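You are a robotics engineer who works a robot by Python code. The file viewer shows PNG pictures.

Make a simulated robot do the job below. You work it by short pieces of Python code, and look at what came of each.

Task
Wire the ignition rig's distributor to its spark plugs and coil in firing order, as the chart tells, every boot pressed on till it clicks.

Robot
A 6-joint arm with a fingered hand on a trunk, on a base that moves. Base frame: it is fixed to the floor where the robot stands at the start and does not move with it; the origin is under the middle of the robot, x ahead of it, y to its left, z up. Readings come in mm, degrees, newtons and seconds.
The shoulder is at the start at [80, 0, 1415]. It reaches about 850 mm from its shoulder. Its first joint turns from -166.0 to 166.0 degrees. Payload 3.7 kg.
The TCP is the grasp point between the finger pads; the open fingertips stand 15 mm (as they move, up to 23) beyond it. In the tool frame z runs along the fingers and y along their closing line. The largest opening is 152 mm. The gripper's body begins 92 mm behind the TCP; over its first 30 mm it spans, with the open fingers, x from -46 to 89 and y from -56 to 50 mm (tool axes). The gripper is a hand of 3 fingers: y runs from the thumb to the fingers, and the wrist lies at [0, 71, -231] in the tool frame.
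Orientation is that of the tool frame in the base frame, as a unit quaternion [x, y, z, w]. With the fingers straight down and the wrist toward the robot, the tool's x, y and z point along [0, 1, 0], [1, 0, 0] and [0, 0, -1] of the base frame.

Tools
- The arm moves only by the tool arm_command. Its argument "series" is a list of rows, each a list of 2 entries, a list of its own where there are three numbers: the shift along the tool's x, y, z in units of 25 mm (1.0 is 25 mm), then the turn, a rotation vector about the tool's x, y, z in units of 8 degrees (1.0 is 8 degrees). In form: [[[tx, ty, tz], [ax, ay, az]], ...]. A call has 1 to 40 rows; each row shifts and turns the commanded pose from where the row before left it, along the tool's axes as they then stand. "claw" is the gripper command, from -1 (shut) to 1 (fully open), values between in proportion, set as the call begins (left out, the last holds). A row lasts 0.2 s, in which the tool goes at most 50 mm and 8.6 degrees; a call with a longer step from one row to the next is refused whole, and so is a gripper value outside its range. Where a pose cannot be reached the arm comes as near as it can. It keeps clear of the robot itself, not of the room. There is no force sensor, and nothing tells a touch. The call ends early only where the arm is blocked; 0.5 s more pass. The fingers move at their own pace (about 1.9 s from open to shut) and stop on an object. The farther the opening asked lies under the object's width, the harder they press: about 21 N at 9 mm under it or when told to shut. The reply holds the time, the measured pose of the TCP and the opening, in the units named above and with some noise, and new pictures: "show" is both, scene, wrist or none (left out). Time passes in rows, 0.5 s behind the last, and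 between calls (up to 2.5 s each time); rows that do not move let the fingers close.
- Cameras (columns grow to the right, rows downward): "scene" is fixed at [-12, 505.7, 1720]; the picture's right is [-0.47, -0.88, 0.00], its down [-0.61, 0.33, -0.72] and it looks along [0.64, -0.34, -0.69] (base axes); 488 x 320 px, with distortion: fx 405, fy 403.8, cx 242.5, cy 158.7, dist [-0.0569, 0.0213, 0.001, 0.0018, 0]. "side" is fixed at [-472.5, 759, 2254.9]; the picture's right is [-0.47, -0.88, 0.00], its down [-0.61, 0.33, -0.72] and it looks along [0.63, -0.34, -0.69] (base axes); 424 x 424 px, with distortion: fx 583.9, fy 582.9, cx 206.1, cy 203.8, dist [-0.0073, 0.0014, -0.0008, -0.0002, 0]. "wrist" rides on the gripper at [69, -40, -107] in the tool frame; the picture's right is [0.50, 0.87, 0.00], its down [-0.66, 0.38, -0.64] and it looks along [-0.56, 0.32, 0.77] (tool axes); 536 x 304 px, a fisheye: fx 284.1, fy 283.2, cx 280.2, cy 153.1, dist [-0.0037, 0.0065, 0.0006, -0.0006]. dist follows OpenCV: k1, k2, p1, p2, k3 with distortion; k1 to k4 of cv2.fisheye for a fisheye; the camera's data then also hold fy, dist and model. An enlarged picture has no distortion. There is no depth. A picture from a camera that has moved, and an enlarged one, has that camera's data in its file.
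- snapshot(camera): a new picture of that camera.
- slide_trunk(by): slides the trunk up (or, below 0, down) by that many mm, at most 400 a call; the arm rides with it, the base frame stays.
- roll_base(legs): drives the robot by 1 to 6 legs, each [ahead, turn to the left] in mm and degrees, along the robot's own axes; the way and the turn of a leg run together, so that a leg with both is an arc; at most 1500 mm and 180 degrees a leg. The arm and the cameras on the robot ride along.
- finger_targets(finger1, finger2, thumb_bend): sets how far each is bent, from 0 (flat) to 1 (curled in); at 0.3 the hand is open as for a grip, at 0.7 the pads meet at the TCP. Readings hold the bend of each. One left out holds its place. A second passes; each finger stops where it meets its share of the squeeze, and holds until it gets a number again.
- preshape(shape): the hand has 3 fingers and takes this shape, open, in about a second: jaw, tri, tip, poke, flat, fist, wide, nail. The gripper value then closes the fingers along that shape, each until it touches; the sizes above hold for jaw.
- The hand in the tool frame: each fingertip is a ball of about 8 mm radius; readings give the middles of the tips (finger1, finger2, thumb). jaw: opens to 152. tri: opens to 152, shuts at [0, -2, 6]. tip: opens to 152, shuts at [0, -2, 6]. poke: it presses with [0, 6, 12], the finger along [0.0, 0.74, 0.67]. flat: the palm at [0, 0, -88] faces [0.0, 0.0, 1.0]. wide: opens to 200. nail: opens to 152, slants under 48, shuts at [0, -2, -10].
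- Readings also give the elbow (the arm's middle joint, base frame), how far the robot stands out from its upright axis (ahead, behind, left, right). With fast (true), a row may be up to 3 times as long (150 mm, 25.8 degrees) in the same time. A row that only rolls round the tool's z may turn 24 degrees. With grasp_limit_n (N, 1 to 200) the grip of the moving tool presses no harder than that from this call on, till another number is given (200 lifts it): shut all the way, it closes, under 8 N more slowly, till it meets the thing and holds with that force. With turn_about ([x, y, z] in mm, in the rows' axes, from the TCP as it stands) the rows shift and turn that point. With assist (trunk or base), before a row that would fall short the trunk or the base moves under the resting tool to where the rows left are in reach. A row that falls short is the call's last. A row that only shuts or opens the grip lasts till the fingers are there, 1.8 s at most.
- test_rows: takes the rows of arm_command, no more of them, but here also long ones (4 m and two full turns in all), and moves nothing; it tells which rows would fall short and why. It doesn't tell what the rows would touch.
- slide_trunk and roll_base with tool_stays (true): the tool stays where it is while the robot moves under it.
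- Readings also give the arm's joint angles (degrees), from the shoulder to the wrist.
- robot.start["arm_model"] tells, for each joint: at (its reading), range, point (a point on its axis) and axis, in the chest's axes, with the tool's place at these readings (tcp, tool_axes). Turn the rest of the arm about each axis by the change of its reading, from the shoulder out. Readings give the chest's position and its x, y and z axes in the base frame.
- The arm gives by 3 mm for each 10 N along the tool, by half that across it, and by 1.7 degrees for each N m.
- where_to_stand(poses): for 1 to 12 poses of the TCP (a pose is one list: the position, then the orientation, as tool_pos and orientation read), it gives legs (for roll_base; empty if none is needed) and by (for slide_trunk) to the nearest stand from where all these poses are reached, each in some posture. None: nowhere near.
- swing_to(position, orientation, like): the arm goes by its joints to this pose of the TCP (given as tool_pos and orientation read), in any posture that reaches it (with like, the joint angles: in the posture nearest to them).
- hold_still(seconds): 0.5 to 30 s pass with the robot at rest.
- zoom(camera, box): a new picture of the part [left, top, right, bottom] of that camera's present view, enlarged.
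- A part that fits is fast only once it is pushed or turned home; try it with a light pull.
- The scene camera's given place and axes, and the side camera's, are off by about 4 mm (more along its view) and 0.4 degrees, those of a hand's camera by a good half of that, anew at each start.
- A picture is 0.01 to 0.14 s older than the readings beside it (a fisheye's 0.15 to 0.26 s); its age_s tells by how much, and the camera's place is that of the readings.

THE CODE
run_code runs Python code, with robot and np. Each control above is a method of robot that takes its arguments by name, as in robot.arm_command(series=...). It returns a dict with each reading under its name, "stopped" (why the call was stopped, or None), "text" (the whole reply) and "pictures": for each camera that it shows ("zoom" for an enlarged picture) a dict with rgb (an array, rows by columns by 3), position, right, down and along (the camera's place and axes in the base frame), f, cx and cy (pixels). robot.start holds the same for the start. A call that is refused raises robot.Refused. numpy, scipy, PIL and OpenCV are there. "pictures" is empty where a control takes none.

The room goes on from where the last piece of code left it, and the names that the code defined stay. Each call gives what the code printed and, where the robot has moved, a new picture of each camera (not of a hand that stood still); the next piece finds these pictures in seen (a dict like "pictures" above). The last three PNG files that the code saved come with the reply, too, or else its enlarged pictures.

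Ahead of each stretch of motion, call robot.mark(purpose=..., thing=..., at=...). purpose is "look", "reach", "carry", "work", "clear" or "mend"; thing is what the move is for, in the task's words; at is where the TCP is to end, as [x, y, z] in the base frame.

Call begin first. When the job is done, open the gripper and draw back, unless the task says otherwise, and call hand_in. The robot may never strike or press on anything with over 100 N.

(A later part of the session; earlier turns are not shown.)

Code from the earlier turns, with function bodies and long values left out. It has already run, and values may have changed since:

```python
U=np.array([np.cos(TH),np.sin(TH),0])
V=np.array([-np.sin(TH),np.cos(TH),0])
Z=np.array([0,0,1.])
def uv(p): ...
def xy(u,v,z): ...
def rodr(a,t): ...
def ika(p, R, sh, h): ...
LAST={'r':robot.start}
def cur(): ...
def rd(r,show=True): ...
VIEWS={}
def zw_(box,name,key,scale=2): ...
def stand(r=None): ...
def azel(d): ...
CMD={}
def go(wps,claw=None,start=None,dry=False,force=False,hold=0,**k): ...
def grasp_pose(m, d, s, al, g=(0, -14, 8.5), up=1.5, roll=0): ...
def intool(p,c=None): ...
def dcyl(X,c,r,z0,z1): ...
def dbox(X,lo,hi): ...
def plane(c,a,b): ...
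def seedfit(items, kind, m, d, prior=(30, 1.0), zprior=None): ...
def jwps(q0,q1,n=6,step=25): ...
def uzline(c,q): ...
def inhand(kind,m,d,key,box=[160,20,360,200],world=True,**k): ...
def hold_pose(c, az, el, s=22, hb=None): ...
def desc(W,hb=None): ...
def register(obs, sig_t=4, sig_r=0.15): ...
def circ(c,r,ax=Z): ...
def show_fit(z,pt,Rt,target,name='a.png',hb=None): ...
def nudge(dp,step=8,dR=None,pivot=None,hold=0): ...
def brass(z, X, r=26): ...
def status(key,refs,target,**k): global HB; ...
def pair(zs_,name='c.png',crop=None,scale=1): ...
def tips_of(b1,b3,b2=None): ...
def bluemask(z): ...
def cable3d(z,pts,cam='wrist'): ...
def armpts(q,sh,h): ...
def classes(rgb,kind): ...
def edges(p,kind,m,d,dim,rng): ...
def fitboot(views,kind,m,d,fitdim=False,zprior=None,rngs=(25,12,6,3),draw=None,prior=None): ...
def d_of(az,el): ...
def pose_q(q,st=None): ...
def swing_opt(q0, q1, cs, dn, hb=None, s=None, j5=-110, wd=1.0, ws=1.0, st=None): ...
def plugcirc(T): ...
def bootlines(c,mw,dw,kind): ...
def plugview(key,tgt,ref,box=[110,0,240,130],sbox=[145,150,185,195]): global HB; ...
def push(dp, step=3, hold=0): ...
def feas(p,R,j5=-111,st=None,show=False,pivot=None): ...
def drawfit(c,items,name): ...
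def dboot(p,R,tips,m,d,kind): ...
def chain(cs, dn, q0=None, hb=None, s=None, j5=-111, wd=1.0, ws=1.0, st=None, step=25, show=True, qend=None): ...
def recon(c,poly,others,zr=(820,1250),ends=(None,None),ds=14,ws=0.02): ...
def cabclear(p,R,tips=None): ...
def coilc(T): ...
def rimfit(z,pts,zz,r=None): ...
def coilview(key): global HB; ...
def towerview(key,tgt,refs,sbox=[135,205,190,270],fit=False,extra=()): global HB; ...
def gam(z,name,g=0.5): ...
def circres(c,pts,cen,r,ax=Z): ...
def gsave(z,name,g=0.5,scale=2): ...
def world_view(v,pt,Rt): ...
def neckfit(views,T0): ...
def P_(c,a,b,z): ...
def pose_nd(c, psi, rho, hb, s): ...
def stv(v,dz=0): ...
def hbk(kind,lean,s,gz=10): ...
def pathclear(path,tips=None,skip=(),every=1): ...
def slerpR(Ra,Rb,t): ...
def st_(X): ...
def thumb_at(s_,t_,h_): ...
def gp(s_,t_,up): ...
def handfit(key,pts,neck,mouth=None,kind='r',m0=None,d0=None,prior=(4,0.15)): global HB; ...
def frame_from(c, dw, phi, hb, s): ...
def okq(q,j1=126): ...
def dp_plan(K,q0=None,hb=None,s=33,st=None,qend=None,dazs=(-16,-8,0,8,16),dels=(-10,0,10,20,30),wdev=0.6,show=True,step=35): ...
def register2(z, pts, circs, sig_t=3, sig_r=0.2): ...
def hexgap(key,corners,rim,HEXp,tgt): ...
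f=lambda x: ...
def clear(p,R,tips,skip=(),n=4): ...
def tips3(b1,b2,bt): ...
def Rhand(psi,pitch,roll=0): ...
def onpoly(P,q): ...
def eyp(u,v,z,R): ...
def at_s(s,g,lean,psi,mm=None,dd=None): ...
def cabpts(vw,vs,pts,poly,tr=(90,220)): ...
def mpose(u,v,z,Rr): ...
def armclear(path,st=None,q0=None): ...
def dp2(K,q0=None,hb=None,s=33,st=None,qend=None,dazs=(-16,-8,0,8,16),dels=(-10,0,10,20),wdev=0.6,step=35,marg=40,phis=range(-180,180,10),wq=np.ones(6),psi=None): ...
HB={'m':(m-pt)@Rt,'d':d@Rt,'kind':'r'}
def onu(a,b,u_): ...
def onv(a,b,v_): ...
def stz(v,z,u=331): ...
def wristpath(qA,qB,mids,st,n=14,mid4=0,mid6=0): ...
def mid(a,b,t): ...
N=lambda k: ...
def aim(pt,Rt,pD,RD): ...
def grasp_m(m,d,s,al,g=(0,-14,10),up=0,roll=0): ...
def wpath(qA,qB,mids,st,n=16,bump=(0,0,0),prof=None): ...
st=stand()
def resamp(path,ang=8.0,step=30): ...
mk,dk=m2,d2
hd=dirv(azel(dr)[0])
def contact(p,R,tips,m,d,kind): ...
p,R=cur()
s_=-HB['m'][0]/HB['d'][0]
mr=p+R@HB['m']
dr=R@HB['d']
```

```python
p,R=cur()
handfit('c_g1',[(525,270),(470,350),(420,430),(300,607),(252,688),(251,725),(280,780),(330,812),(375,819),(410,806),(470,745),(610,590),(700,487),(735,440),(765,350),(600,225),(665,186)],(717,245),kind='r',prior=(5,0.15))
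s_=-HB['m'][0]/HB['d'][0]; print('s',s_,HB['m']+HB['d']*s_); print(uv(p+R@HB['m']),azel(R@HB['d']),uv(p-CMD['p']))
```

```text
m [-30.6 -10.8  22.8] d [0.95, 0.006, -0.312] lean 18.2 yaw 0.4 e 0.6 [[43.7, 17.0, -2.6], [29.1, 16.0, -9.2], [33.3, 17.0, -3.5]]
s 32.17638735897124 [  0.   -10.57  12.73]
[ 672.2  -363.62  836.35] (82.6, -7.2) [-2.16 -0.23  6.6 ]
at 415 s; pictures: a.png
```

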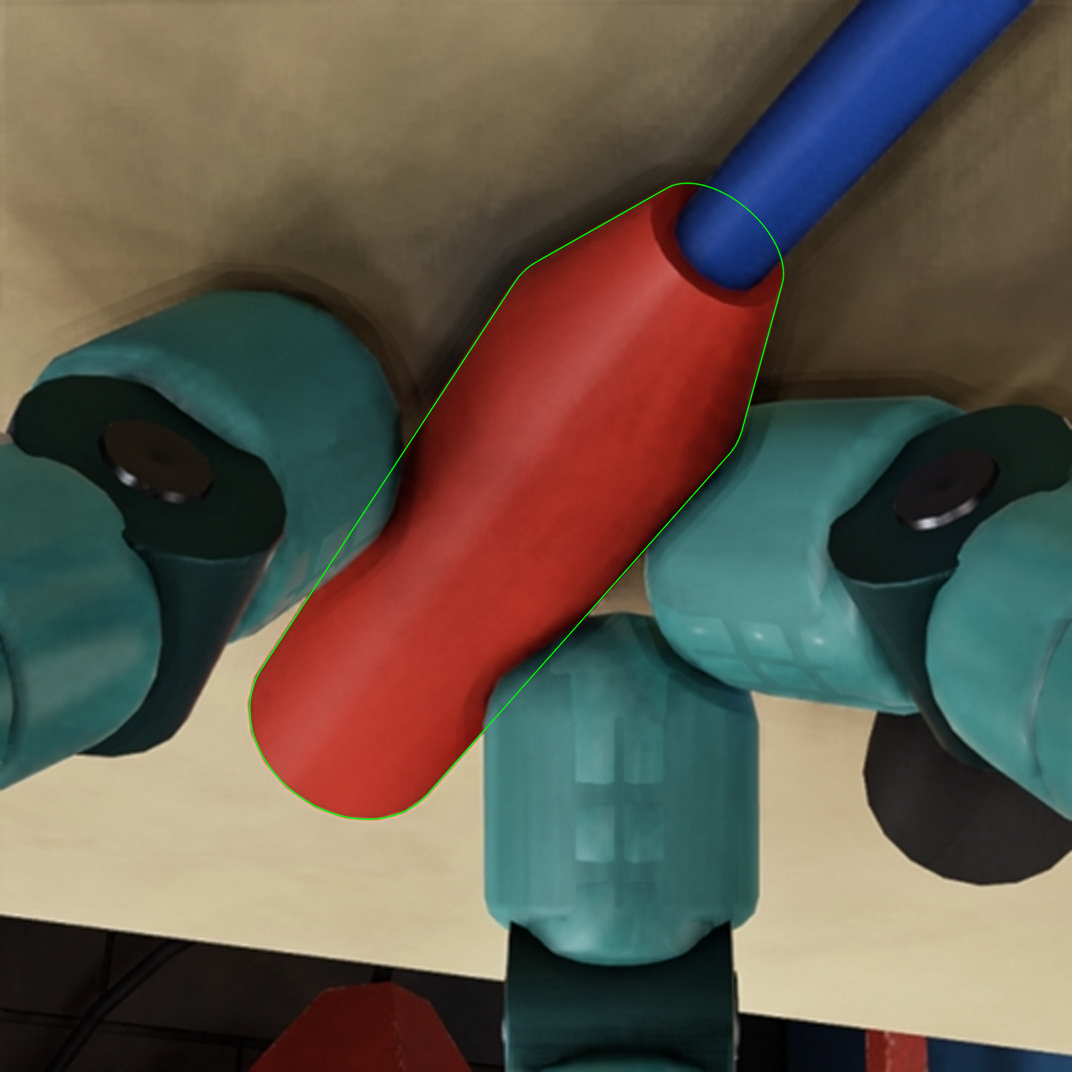

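```python
robot.mark(purpose='carry',thing='red boot of lead 1 to plug 1',at=xy(560,-75,1485).round().tolist())
Rl=rodr(np.cross(hd,Z),np.radians(-4))@CMD['R']
print(azel(Rl@HB['d']))
go([(CMD['p']+Z*12,CMD['R'],6),(CMD['p']+Z*30+V*4-U*2,Rl,10)],start=(CMD['p'],CMD['R']))
z=zw_([190,40,340,190],'w.png','c_g2')
```

```text
(82.6, -10.8)
rows 4 nan 0 min [ 104.   18.   53.  -27. -106.    2.] max [107.  21.  63. -24. -99.   3.] end [ 104.   18.   63.  -27. -106.    3.] maxstep 3.0
t 416.0 stop None pos [754.2, -75.5, 870.8] uv [ 685.17 -324.12  870.8 ] q [104.3, 16.9, 0.0, 64.6, -27.6, -107.0, 3.2] bend [0.68, 0.71, 0.65] tips [[10.0, 6.3, 6.7], [-5.1, 3.1, 4.7], [-0.1, -26.2, 10.9]] w 18.2 chest [391.6, -78.1, 1473.1] base [390.9, -80.9, 111.0]
   err uv [0.31, -1.11, 1.6] rot(tool) [-0.06, -0.25, 0.04]
at 416 s; pictures: scene, wrist, side, w.png
```

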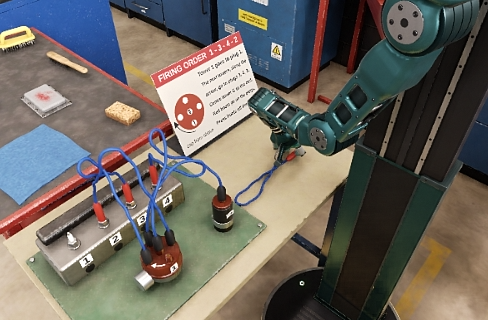

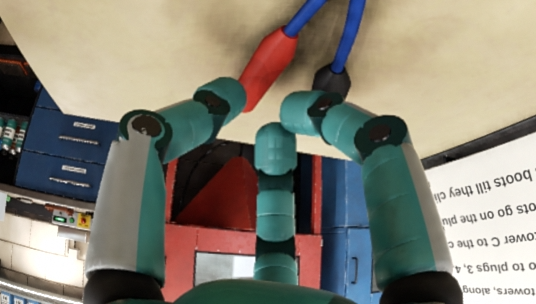

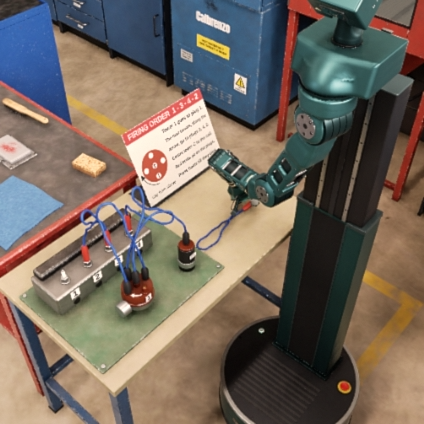

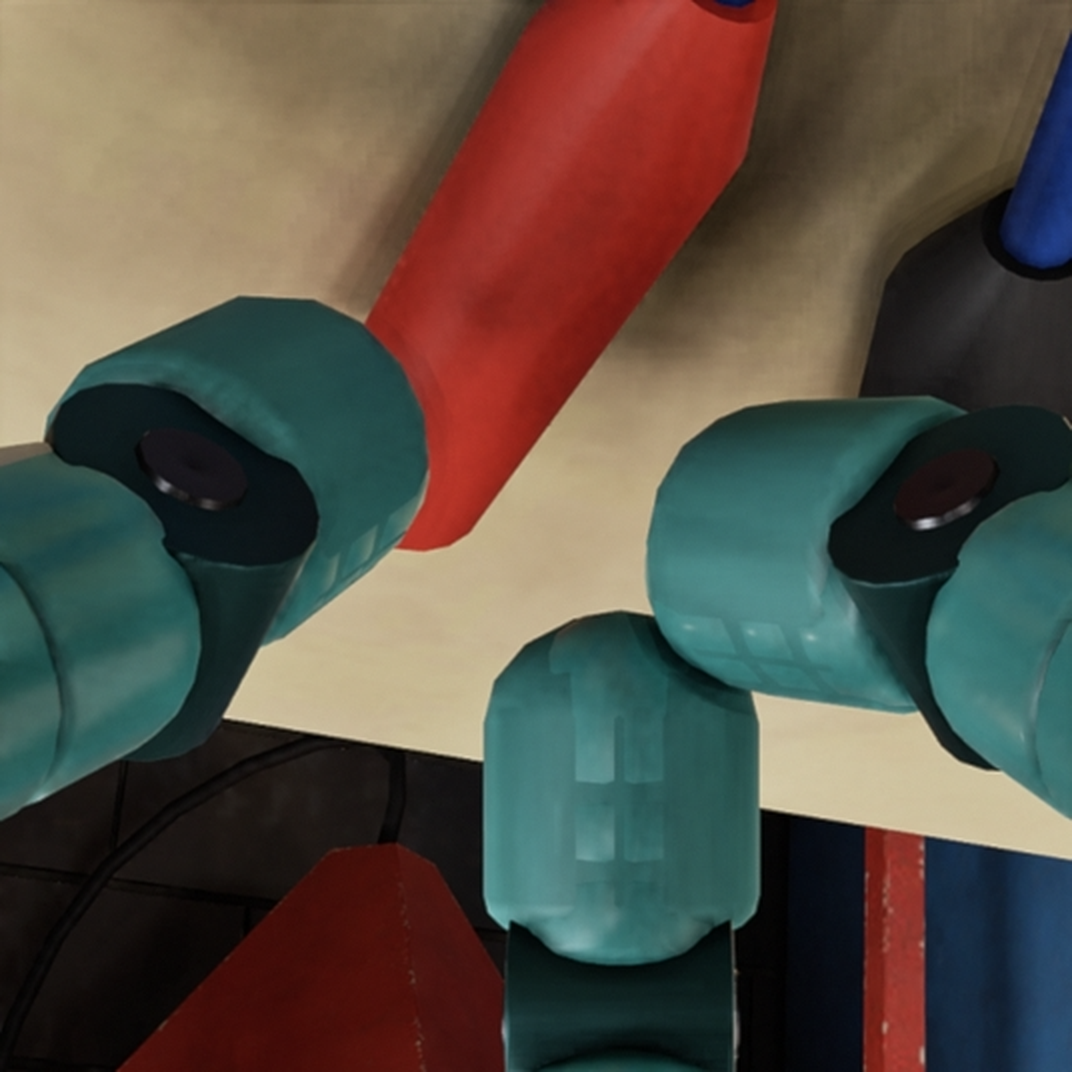

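```python
pg,Rg=VIEWS['c_g1']['tcp']; print('thumb centre z when stopped',(pg+Rg@np.array([0.1,-27.2,9.0]))[2])
pg,Rg=VIEWS['c_p3']['tcp']; print('thumb centre z before',(pg+Rg@np.array([-0.6,-32.8,5.8]))[2], 'f1',(pg+Rg@np.array([10,6.3,6.7]))[2],'f2',(pg+Rg@np.array([-5.7,3.6,5.5]))[2])
z=zw_([215,0,375,160],'w.png','c_p4')
for roll in (-13,-8,-4,0):
  for al in (15,21):
    pG,RG=grasp_pose(mr,dr,33,al,(0,-11,10),0,roll); T=np.array([[10,5.5,6.7],[-7.8,5,6.5],[0,-25,11]])
    print(roll,al,[q.round().tolist() for q in ika(pG,RG,*st)][:1],(pG+T@RG.T)[:,2].round(1))
```

```text
thumb centre z when stopped 832.0286562991787
thumb centre z before 830.2451901335766 f1 833.8157200536745 f2 840.9002568819072
-13 15 [[110.0, 20.0, 56.0, -21.0, -101.0, -0.0]] [833.3 839.7 826.1]
-13 21 [[106.0, 20.0, 53.0, -24.0, -100.0, 7.0]] [832.3 840.3 826.2]
-8 15 [[109.0, 25.0, 47.0, -22.0, -102.0, 0.0]] [831.9 838.4 827.3]
-8 21 [[106.0, 26.0, 42.0, -25.0, -100.0, 8.0]] [830.8 839.  827.4]
-4 15 [[109.0, 31.0, 35.0, -22.0, -100.0, 2.0]] [830.8 837.4 828.3]
-4 21 [[106.0, 33.0, 28.0, -25.0, -98.0, 9.0]] [829.7 838.  828.3]
0 15 [] [829.6 836.3 829.2]
0 21 [] [828.5 836.9 829.3]
at 416 s; pictures: w.png
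```

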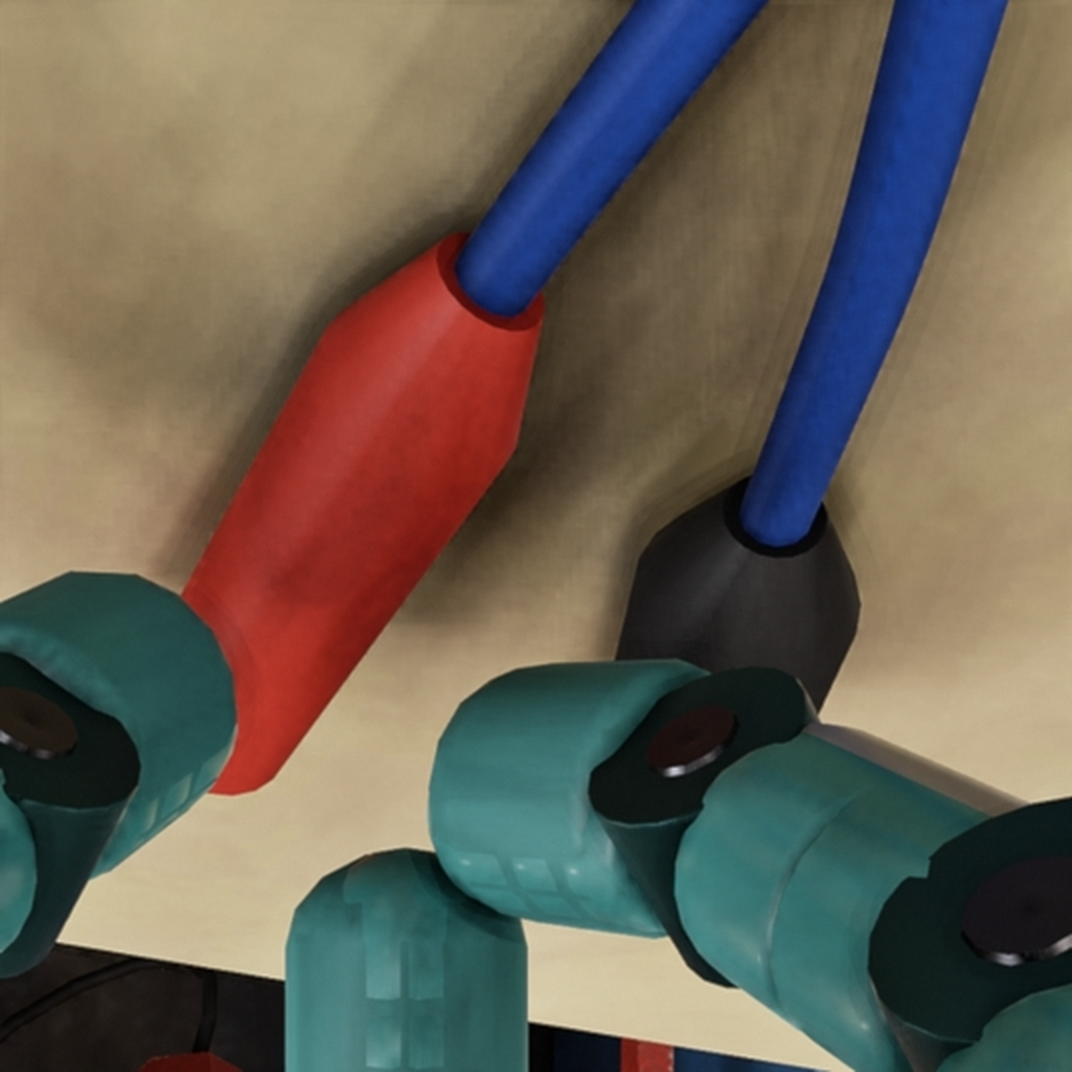

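```python
z=VIEWS['c_p4']; p,R=cur(); v=world_view(z,p,R)
m1,d1,e=seedfit([(v,[(330,325),(280,420),(230,510),(185,590),(215,793),(245,793),(272,778),(340,685),(430,567),(515,450),(535,360),(390,275),(440,240)],(490,281),None)],'r',mr,dr,prior=(6,0.2)); print(uv(m1),azel(d1),e)
m2,d2,e=seedfit([(v,[(617,655),(628,605),(640,558),(665,528),(720,494),(845,560),(860,605),(852,645),(822,705)],(775,517),None)],'k',mk,dk,prior=(6,0.2)); print(uv(m2),azel(d2),e)
drawfit(v,[('r',m1,d1),('k',m2,d2)],'a.png')
tp=tips3(0.688,0.688,0.55)
for roll in (-8,-5):
  pG,RG=grasp_pose(m1,d1,32,19,(0,-15.3,11.8),0,roll); print(roll,[q.round() for q in ika(pG,RG,*st)][:1],clear(pG,RG,tp,n=1),contact(pG,RG,tp,m2,d2,'k'),contact(pG,RG,tp,m1,d1,'r'))
```

```text
[ 676.18 -365.97  834.67] (84.8, -7.5) 0.57
[ 731.82 -359.62  831.76] (109.6, -3.5) 0.34
-8 [array([ 106.,   27.,   42.,  -26., -100.,    4.])] {'table': 5.6} (np.float64(-1.5), 1, 34, [-20, -18]) (np.float64(3.7), 0, 43, [177, -14])
-5 [array([106.,  31.,  33., -26., -98.,   6.])] {'table': 6.1} (np.float64(-2.0), 1, 34, [-21, -15]) (np.float64(3.6), 0, 43, [176, -11])
at 416 s; pictures: a.png
```

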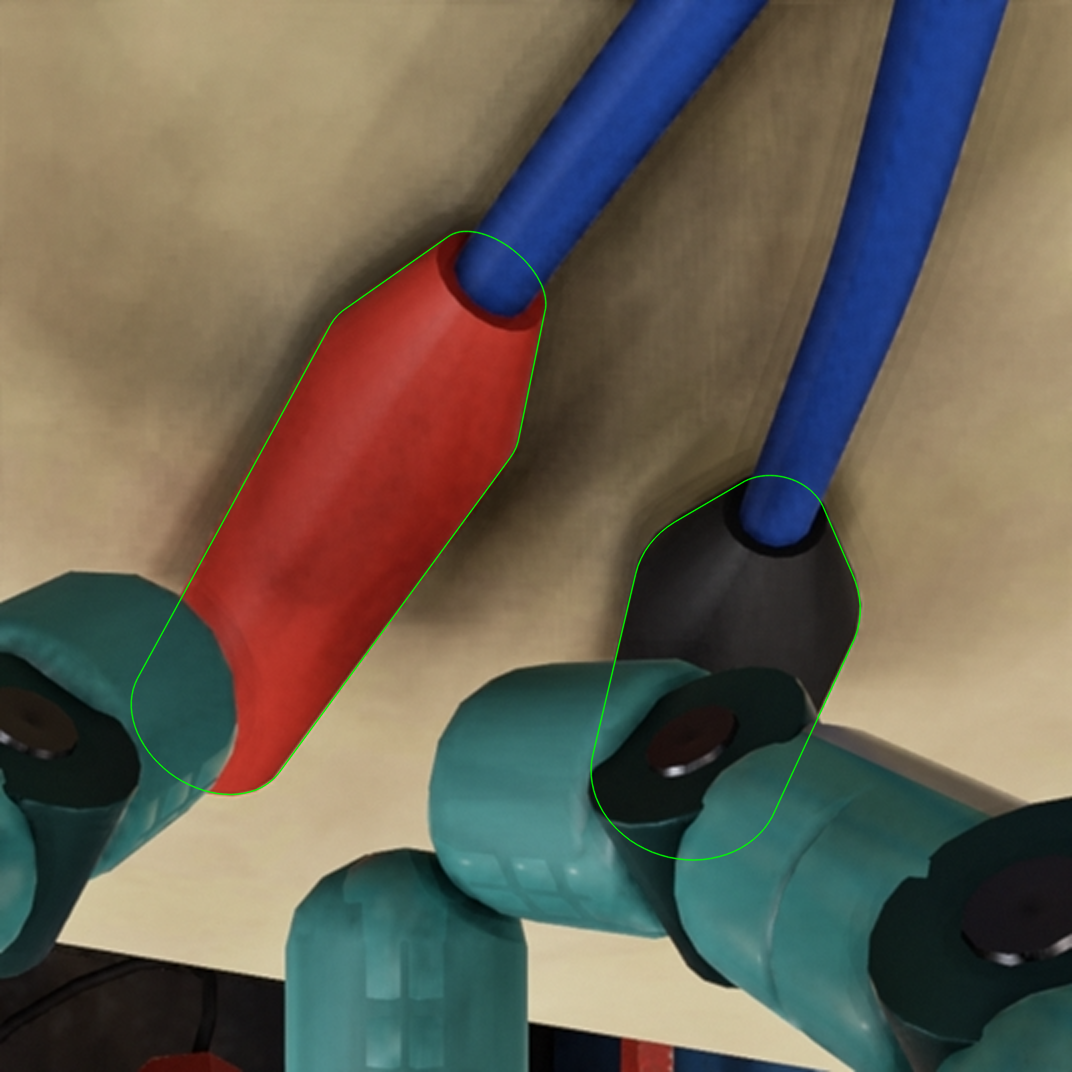

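```python
mr,dr,mk,dk=m1,d1,m2,d2
pG,RG=grasp_pose(mr,dr,32,19,(0,-14.0,11.8),0,-5)
robot.mark(purpose='mend',thing='red boot of lead 1, grip anew',at=pG.round().tolist())
rd(robot.finger_targets(finger1=0.688,finger2=0.688,thumb_bend=0.55))
off=xy(0.2,-0.6,2.6)-xy(0,0,0)
go([(pG-off+Z*16,RG,8),(pG-off,RG,6)],start=(CMD['p'],CMD['R']))
z=zw_([190,40,340,190],'w.png','c_p5')
```

```text
t 416.8 stop None pos [754.3, -75.6, 870.9] uv [ 685.23 -324.25  870.9 ] q [104.3, 16.9, 0.0, 64.5, -27.6, -107.0, 3.2] bend [0.69, 0.68, 0.55] tips [[9.6, 6.2, 6.3], [-9.5, 5.7, 5.9], [-0.2, -36.8, 6.4]] w 28.6 chest [391.3, -78.2, 1473.1] base [390.9, -80.9, 111.0]
rows 5 nan 0 min [ 104.   17.   31.  -27. -106.    3.] max [106.  32.  64. -26. -97.   6.] end [106.  32.  31. -26. -97.   6.] maxstep 10.0
t 419.0 stop None pos [763.2, -78.7, 841.3] uv [ 692.58 -330.16  841.3 ] q [106.1, 30.2, 0.0, 34.8, -26.2, -98.5, 5.0] bend [0.68, 0.68, 0.55] tips [[10.8, 6.1, 6.1], [-9.5, 5.7, 5.9], [-0.2, -36.8, 6.4]] w 29.4 chest [391.9, -78.2, 1473.2] base [390.9, -80.9, 111.0]
   err uv [0.29, -0.46, 1.68] rot(tool) [-0.48, -0.23, -0.11]
at 419 s; pictures: scene, wrist, side, w.png
```

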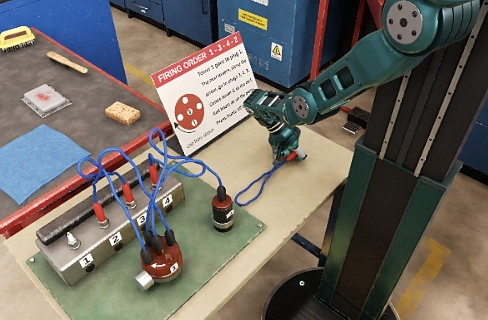

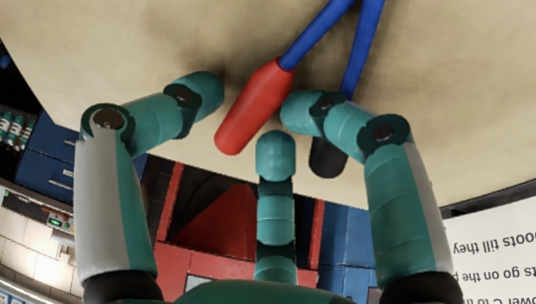

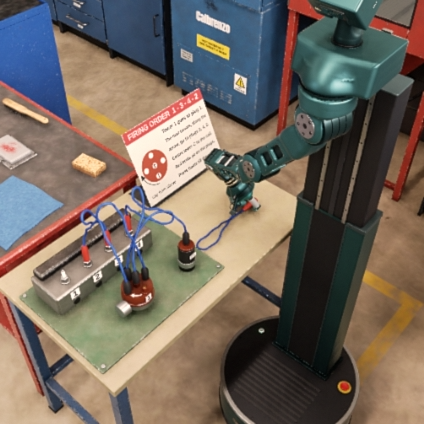

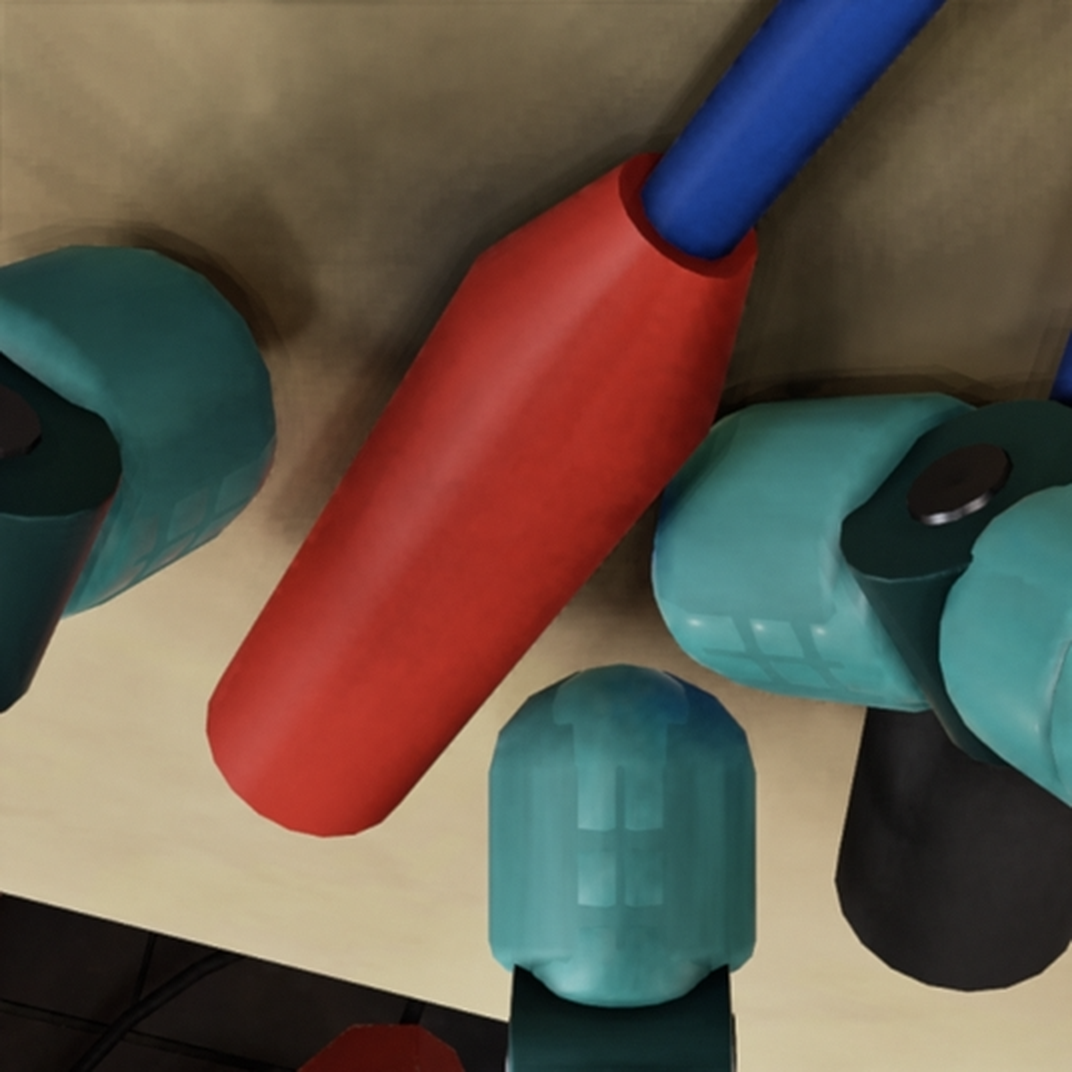

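```python
p,R=cur()
handfit('c_p5',[(474,263),(410,370),(330,505),(250,645),(209,715),(210,750),(240,797),(290,829),(335,836),(382,822),(460,735),(570,603),(690,460),(715,420),(735,335),(550,213),(630,159)],(688,214),kind='r',m0=R.T@(mr-p),d0=R.T@dr,prior=(5,0.15))
s_=-HB['m'][0]/HB['d'][0]; print('s',s_,HB['m']+HB['d']*s_); print(uv(p+R@HB['m']),azel(R@HB['d']))
ax=p+R@(HB['m']+HB['d']*33); print('axis z',ax[2],'thumb closed z',(p+R@np.array([0,-25,10.9]))[2],'f1',(p+R@np.array([10.8,6.1,6.1]))[2],'shoulder low z',(p+R@(HB['m']+HB['d']*52.6))[2]-9.15)
```

```text
m [-29.2 -13.9  16.8] d [0.959, 0.0, -0.284] lean 16.5 yaw 0.0 e 0.85 [[41.3, 20.0, 1.1], [21.9, 20.2, -4.9], [30.7, 23.0, -1.7]]
s 30.4026961432712 [  0.   -13.87   8.15]
[ 676.13 -362.46  838.15] (84.1, -10.2)
axis z 832.2960607453613 thumb closed z 829.2656877831538 f1 831.6075692992533 shoulder low z 819.668285776058
at 419 s; pictures: a.png
```

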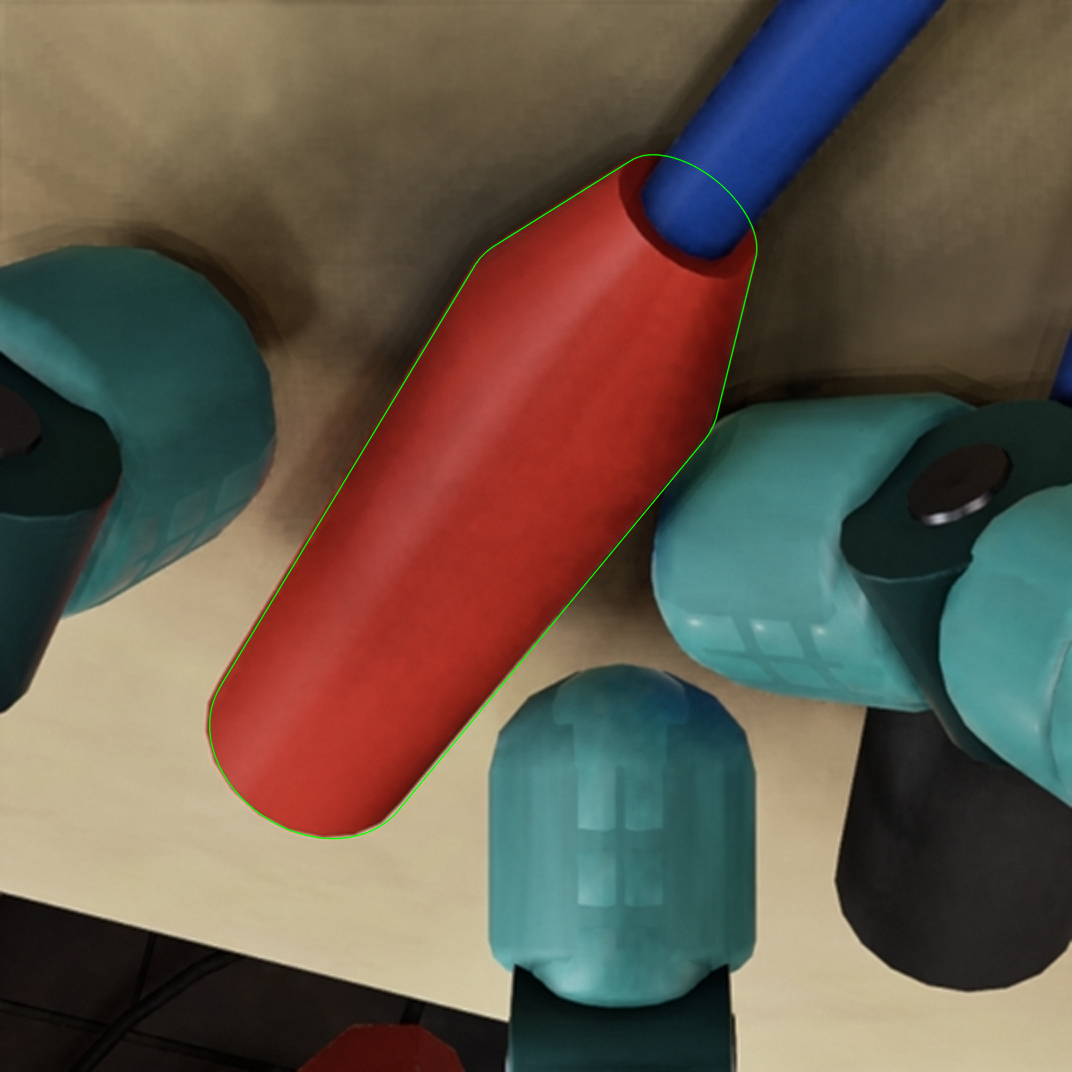

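```python
if push(Z*2.8+hd*1.5,step=4):
    p_before=cur()[0]
    rd(robot.finger_targets(thumb_bend=0.76)); print('hand moved',uv(cur()[0]-p_before).round(1))
z=zw_([190,40,340,190],'w.png','c_g3')
```

```text
rows 1 nan 0 min [106.  31.  31. -26. -99.   6.] max [106.  32.  34. -26. -97.   6.] end [106.  31.  34. -26. -99.   6.] maxstep 2.0
t 419.9 stop None pos [762.6, -80.4, 842.9] uv [ 691.44 -331.56  842.9 ] q [106.0, 29.7, 0.0, 36.3, -26.3, -99.6, 4.6] bend [0.69, 0.68, 0.55] tips [[10.6, 6.3, 6.3], [-9.5, 5.7, 5.9], [-0.2, -36.8, 6.4]] w 28.7 chest [392.4, -78.4, 1473.2] base [390.9, -80.9, 111.0]
   err uv [-0.99, -3.35, 0.48] rot(tool) [-0.41, -0.14, -0.12]
t 421.2 stop None pos [762.6, -80.4, 843.2] uv [ 691.44 -331.56  843.2 ] q [106.0, 29.7, 0.0, 36.4, -26.3, -99.6, 4.6] bend [0.68, 0.67, 0.67] tips [[10.3, 7.4, 6.0], [-11.8, 6.7, 7.2], [0.0, -20.2, 9.5]] w 14.1 chest [392.2, -78.4, 1473.2] base [390.9, -80.9, 111.0]
hand moved [0.  0.  0.3]
at 421 s; pictures: scene, wrist, side, w.png
```

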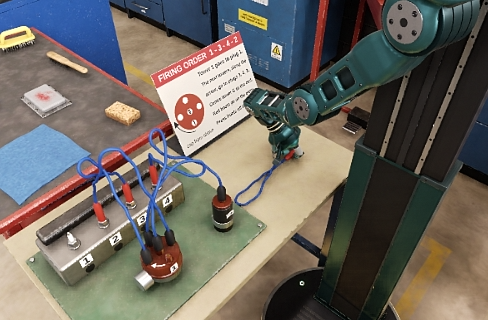

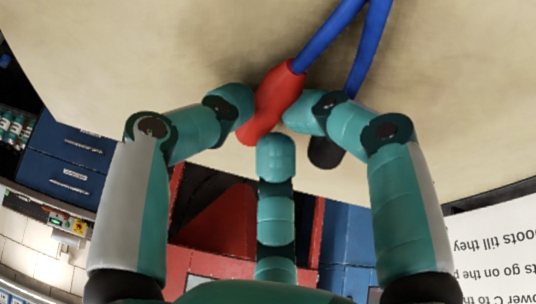

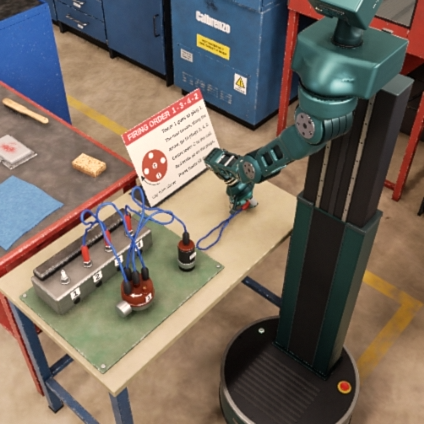

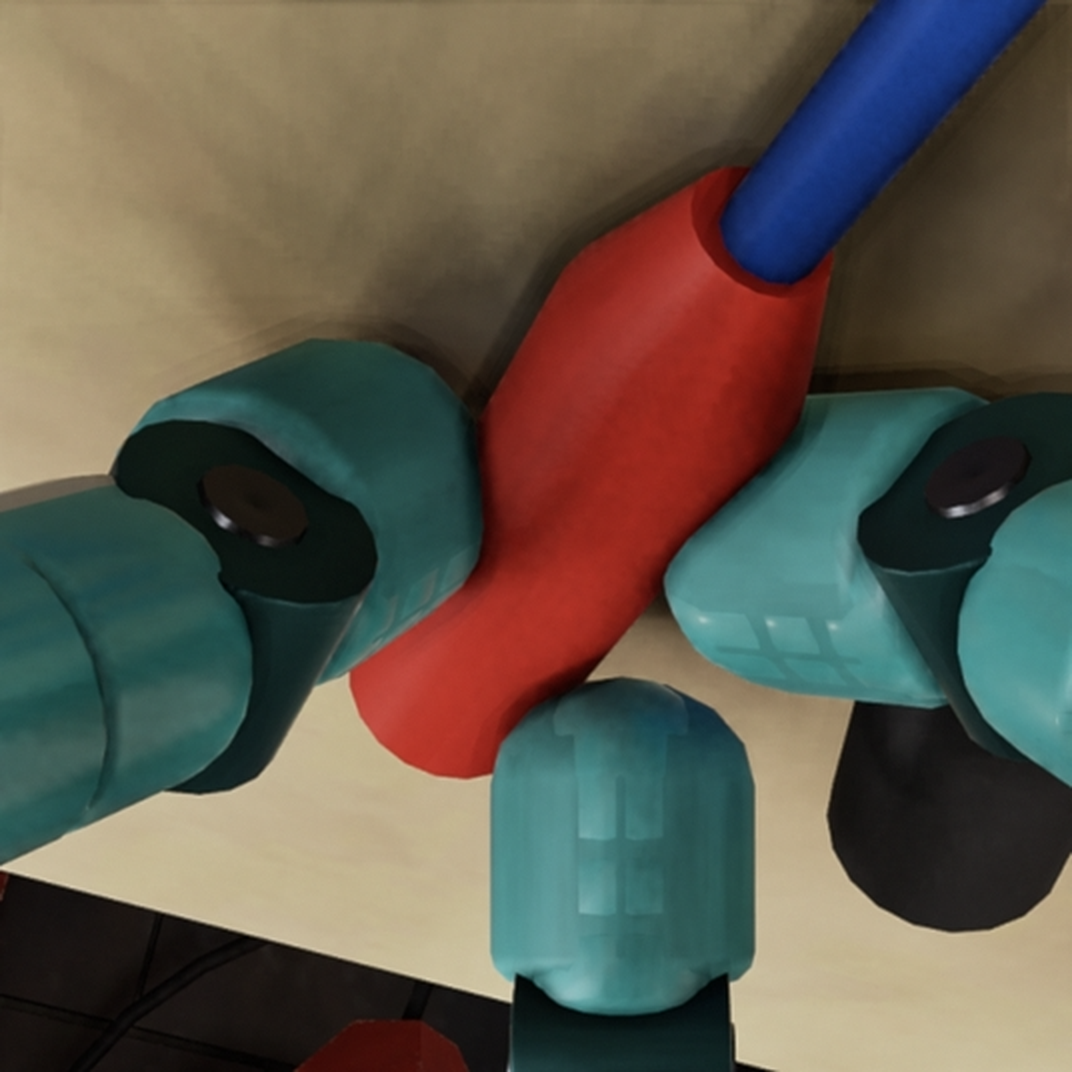

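```python
p,R=cur()
handfit('c_g3',[(565,265),(525,340),(490,402),(351,680),(365,725),(410,762),(455,777),(490,775),(600,660),(640,615),(790,440),(808,390),(822,310),(640,222),(715,170)],(762,231),kind='r',prior=(6,0.15))
s_=-HB['m'][0]/HB['d'][0]; print('s',s_,HB['m']+HB['d']*s_); print(uv(p+R@HB['m']),azel(R@HB['d']))
st=stand(); c0=uv(p+R@(HB['m']+HB['d']*33)); print(c0)
KL=[((682,-322,872),85,-14),((682,-300,955),85,-33),((676,-262,1060),85,-53),((660,-215,1170),85,-70),((630,-165,1280),85,-82),((592,-115,1390),85,-87),((562,-78,1485),85,-89)]
WL,QL=dp2(KL,st=st,qend=np.array([20,13,131,-141,-103,-55.]),dazs=(-12,-6,0,6,12),dels=(-10,-5,0,5,10))
```

```text
m [-24.5  -4.1  26.5] d [0.903, -0.08, -0.423] lean 25.0 yaw -5.0 e 0.95 [[39.2, 15.2, -3.8], [18.8, 17.3, -12.1], [30.6, 14.6, -5.0]]
s 27.13781814219068 [ 0.   -6.29 15.01]
[ 685.64 -364.97  830.21] (89.5, -2.0)
[ 685.92 -331.99  829.05]
[  96.   16.   62.  -37. -107.   13.] [ 682. -322.  872.] (91.2, -19.0) z (-76.0, -44.9) y (0.8, 12.9) wrist [ 715. -158. 1065.]
[  84.    1.   86.  -55. -108.   15.] [ 682. -300.  955.] (99.3, -38.0) z (-60.8, -24.3) y (19.6, 20.2) wrist [ 642.  -85. 1086.]
[  71.   -9.  106.  -71. -109.   12.] [ 676. -262. 1060.] (104.9, -53.0) z (-47.9, -7.8) y (38.9, 22.5) wrist [ 569.  -40. 1127.]
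[  57.  -19.  122.  -90. -106.    4.] [ 660. -215. 1170.] (120.1, -70.0) z (-32.7, 7.4) y (59.3, 14.8) wrist [ 494.  -21. 1164.]
[  41.  -19.  135. -110. -110.  -13.] [ 630. -165. 1280.] (125.0, -82.0) z (-26.5, 18.0) y (66.3, 8.8) wrist [ 452.    8. 1222.]
[  31.    1.  137. -137. -110.  -35.] [ 592. -115. 1390.] (45.0, -82.0) z (-38.8, 26.1) y (57.4, 12.4) wrist [ 460.   86. 1304.]
[  21.   20.  141. -149.  -96.  -51.] [ 562.  -78. 1485.] (45.0, -79.0) z (-40.3, 26.4) y (57.5, 15.3) wrist [ 433.  126. 1402.]
cost 8974
at 421 s; pictures: a.png
```

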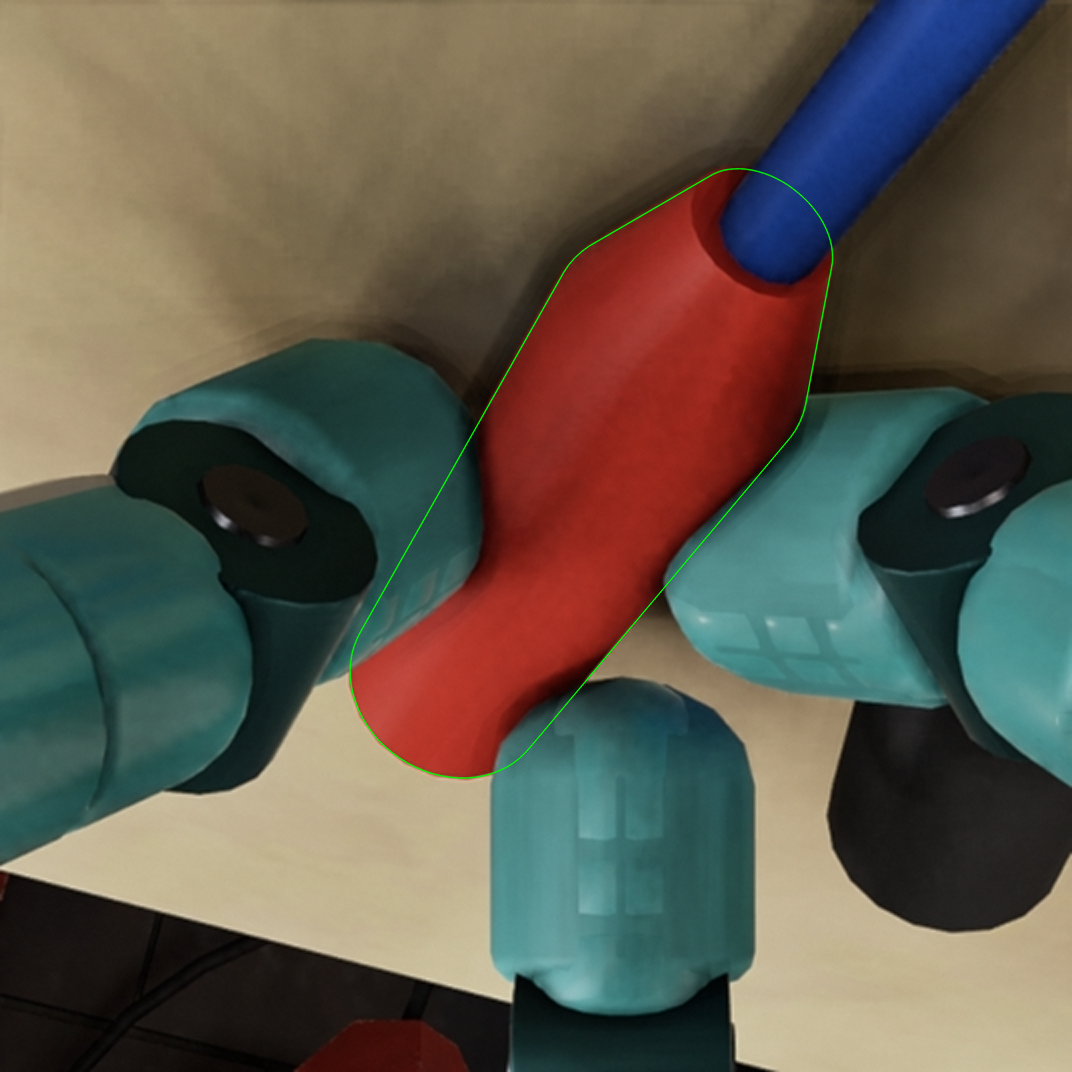

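```python
print([(k,np.round(uv(v['tcp'][0])).tolist()) for k,v in VIEWS.items() if 'tcp' in v])
```

```text
[('w1a', [285.0, -278.0, 940.0]), ('w1b', [285.0, -278.0, 940.0]), ('w2', [586.0, 255.0, 859.0]), ('w2b', [620.0, -401.0, 941.0]), ('w3', [610.0, -409.0, 941.0]), ('f2', [610.0, -409.0, 941.0]), ('f1', [610.0, -409.0, 941.0]), ('f3', [610.0, -409.0, 941.0]), ('w4', [638.0, -393.0, 870.0]), ('w4b', [638.0, -393.0, 870.0]), ('w4c', [638.0, -393.0, 870.0]), ('w5', [637.0, -390.0, 839.0]), ('w6', [637.0, -388.0, 840.0]), ('w7', [686.0, -278.0, 998.0]), ('w8', [781.0, 257.0, 1047.0]), ('w8b', [781.0, 257.0, 1047.0]), ('w9', [825.0, 217.0, 974.0]), ('w9b', [825.0, 217.0, 974.0]), ('w10', [822.0, 215.0, 927.0]), ('w11', [823.0, 214.0, 928.0]), ('w12', [801.0, 225.0, 1028.0]), ('w12b', [801.0, 225.0, 1028.0]), ('w13', [836.0, 291.0, 1140.0]), ('w14', [843.0, 49.0, 1140.0]), ('w14b', [843.0, 49.0, 1140.0]), ('w15', [924.0, 170.0, 991.0]), ('w16', [924.0, 169.0, 956.0]), ('w17', [924.0, 170.0, 959.0]), ('w18', [879.0, 156.0, 1045.0]), ('w19', [775.0, 28.0, 1294.0]), ('w20', [773.0, 15.0, 1376.0]), ('w21', [778.0, 7.0, 1443.0]), ('w22', [755.0, 68.0, 1304.0]), ('w23', [747.0, 299.0, 1302.0]), ('w24', [752.0, 227.0, 1103.0]), ('w25', [698.0, 230.0, 984.0]), ('w25b', [698.0, 230.0, 984.0]), ('w25c', [698.0, 230.0, 984.0]), ('w25d', [698.0, 230.0, 984.0]), ('w26', [697.0, 230.0, 965.0]), ('w27', [695.0, 233.0, 953.0]), ('w28', [695.0, 230.0, 947.0]), ('w29', [697.0, 231.0, 942.0]), ('w29b', [697.0, 231.0, 942.0]), ('w30', [697.0, 232.0, 938.0]), ('w30b', [697.0, 232.0, 938.0]), ('w31', [696.0, 232.0, 937.0]), ('w31b', [696.0, 232.0, 937.0]), ('w32', [696.0, 231.0, 939.0]), ('w32b', [696.0, 231.0, 939.0]), ('w33', [696.0, 231.0, 939.0]), ('w34', [696.0, 231.0, 939.0]), ('w35',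 [696.0, 231.0, 939.0]), ('w36', [786.0, 347.0, 1001.0]), ('w37', [794.0, 106.0, 1000.0]), ('w38', [794.0, 106.0, 1000.0]), ('w39', [733.0, 107.0, 898.0]), ('w40', [734.0, 107.0, 859.0]), ('w41', [734.0, 107.0, 859.0]), ('w42', [785.0, 87.0, 1028.0]), ('w43', [831.0, 87.0, 1020.0]), ('w43b', [831.0, 87.0, 1020.0]), ('w43c', [831.0, 87.0, 1020.0]), ('w44', [836.0, 97.0, 1016.0]), ('w44b', [836.0, 97.0, 1016.0]), ('w45', [836.0, 94.0, 996.0]), ('w45b', [836.0, 94.0, 996.0]), ('w46', [836.0, 94.0, 983.0]), ('w46b', [836.0, 94.0, 983.0]), ('w47', [837.0, 94.0, 975.0]), ('w47b', [837.0, 94.0, 975.0]), ('w48', [837.0, 94.0, 970.0]), ('w48b', [837.0, 94.0, 970.0]), ('w49', [838.0, 94.0, 967.0]), ('w49b', [838.0, 94.0, 967.0]), ('w50', [838.0, 95.0, 966.0]), ('w50b', [838.0, 95.0, 966.0]), ('w51', [838.0, 96.0, 969.0]), ('w51b', [838.0, 96.0, 969.0]), ('w52', [837.0, 95.0, 970.0]), ('w52b', [837.0, 95.0, 970.0]), ('w53', [779.0, 33.0, 1036.0]), ('w54', [779.0, 33.0, 1036.0]), ('w55', [653.0, -106.0, 895.0]), ('w56', [641.0, -96.0, 864.0]), ('w57', [639.0, -96.0, 864.0]), ('w58', [639.0, -95.0, 864.0]), ('w59', [831.0, -28.0, 972.0]), ('w60', [831.0, -28.0, 972.0]), ('w61', [831.0, -28.0, 972.0]), ('w62', [801.0, 20.0, 1158.0]), ('w63', [801.0, 20.0, 1158.0]), ('w64', [671.0, -1.0, 1014.0]), ('w65', [654.0, 17.0, 1000.0]), ('w65b', [654.0, 17.0, 1000.0]), ('w66', [653.0, 16.0, 981.0]), ('w67', [653.0, 15.0, 969.0]), ('w68', [653.0, 14.0, 964.0]), ('w69', [653.0, 14.0, 962.0]), ('w70', [653.0, 14.0, 964.0]), ('w71', [653.0, 14.0, 964.0]), ('w72', [603.0, -86.0, 1010.0]), ('w73', [603.0, -86.0, 1010.0]), ('w73b', [603.0, -86.0, 1010.0]), ('w74', [543.0, -64.0, 883.0]), ('w75', [538.0, -63.0, 840.0]), ('w76', [538.0, -65.0, 842.0]), ('w77', [540.0, -67.0, 845.0]), ('w78', [540.0, -67.0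, 845.0]), ('w79', [775.0, -87.0, 1179.0]), ('w80', [653.0, 192.0, 1108.0]), ('w81', [652.0, 215.0, 995.0]), ('w81b', [652.0, 215.0, 995.0]), ('w82', [654.0, 210.0, 981.0]), ('w83', [653.0, 210.0, 972.0]), ('w83b', [653.0, 210.0, 972.0]), ('w84', [654.0, 209.0, 978.0]), ('w85', [654.0, 209.0, 978.0]), ('w86', [656.0, 207.0, 976.0]), ('w87', [655.0, 208.0, 968.0]), ('w88', [655.0, 208.0, 968.0]), ('w89', [655.0, 208.0, 968.0]), ('w90', [656.0, 208.0, 964.0]), ('w91', [656.0, 208.0, 964.0]), ('w92', [654.0, 209.0, 958.0]), ('w93', [653.0, 209.0, 957.0]), ('w94', [653.0, 209.0, 957.0]), ('w95', [653.0, 209.0, 957.0]), ('w96', [654.0, 209.0, 957.0]), ('w100', [654.0, 209.0, 957.0]), ('w101', [654.0, 209.0, 960.0]), ('w102', [654.0, 209.0, 960.0]), ('w103', [608.0, -80.0, 886.0]), ('w104', [608.0, -80.0, 886.0]), ('w105', [579.0, -120.0, 850.0]), ('w106', [627.0, -98.0, 867.0]), ('w107', [627.0, -112.0, 840.0]), ('w108', [631.0, -105.0, 839.0]), ('w109', [807.0, -364.0, 1112.0]), ('w111', [584.0, 307.0, 1480.0]), ('w112', [816.0, 272.0, 1069.0]), ('w113', [822.0, 183.0, 1005.0]), ('w113b', [822.0, 183.0, 1005.0]), ('w114', [824.0, 187.0, 998.0]), ('w114b', [824.0, 187.0, 998.0]), ('w115', [824.0, 190.0, 978.0]), ('w115b', [824.0, 190.0, 978.0]), ('w116', [824.0, 187.0, 967.0]), ('w116b', [824.0, 187.0, 967.0]), ('w117', [825.0, 186.0, 960.0]), ('w117b', [825.0, 186.0, 960.0]), ('w118b', [824.0, 186.0, 958.0]), ('w119b', [825.0, 187.0, 961.0]), ('w120', [824.0, 185.0, 964.0]), ('w121', [672.0, 387.0, 960.0]), ('w122', [672.0, 387.0, 960.0]), ('w123', [683.0, 324.0, 979.0]), ('w124', [682.0, 270.0, 976.0]), ('w125', [633.0, 302.0, 996.0]), ('w126', [628.0, 316.0, 980.0]), ('w127', [628.0, 316.0, 980.0]), ('w128', [591.0, 307.0, 892.0]), ('w129', [680.0, 307.0, 972.0]), ('w0', [824.0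, 271.0, 964.0]), ('w1', [586.0, 266.0, 887.0]), ('h1', [694.0, 316.0, 862.0]), ('h2', [824.0, 271.0, 964.0]), ('h5', [652.0, 253.0, 962.0]), ('pa', [556.0, -88.0, 989.0]), ('pb', [556.0, -88.0, 989.0]), ('a_g1', [694.0, 319.0, 860.0]), ('a_g2', [693.0, 318.0, 924.0]), ('a_g3', [586.0, 213.0, 1000.0]), ('c_w', [586.0, 213.0, 1000.0]), ('a_h1', [641.0, 157.0, 984.0]), ('a_h1b', [641.0, 157.0, 984.0]), ('a_h1c', [641.0, 157.0, 984.0]), ('a_h2b', [659.0, 167.0, 970.0]), ('a_h2c', [659.0, 167.0, 970.0]), ('a_h2d', [659.0, 167.0, 970.0]), ('a_h2e', [659.0, 167.0, 970.0]), ('a_h3b', [658.0, 169.0, 955.0]), ('a_h3c', [658.0, 169.0, 955.0]), ('a_h4b', [658.0, 167.0, 945.0]), ('a_h4c', [658.0, 167.0, 945.0]), ('a_h5b', [660.0, 169.0, 940.0]), ('a_h5c', [660.0, 169.0, 940.0]), ('a_h6b', [658.0, 170.0, 942.0]), ('a_h6c', [658.0, 170.0, 942.0]), ('a_out', [615.0, 130.0, 985.0]), ('a_out2', [615.0, 130.0, 985.0]), ('c_p1', [686.0, -364.0, 885.0]), ('c_p1b', [686.0, -364.0, 885.0]), ('c_p2', [683.0, -367.0, 847.0]), ('c_p3', [687.0, -329.0, 842.0]), ('c_g1', [685.0, -327.0, 846.0]), ('c_g2', [685.0, -324.0, 871.0]), ('c_p4', [685.0, -324.0, 871.0]), ('c_p5', [693.0, -330.0, 841.0]), ('c_g3', [691.0, -332.0, 843.0])]
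at 421 s; pictures: none, as the robot has not moved
```

```python
for k,n in (('w108','w.png'),('w112','s.png'),('h2','d.png')):
    drawfit(intool(VIEWS[k]),[('r',HB['m'],HB['d'])],n)
```

```text
at 421 s; pictures: w.png, s.png, d.png
```

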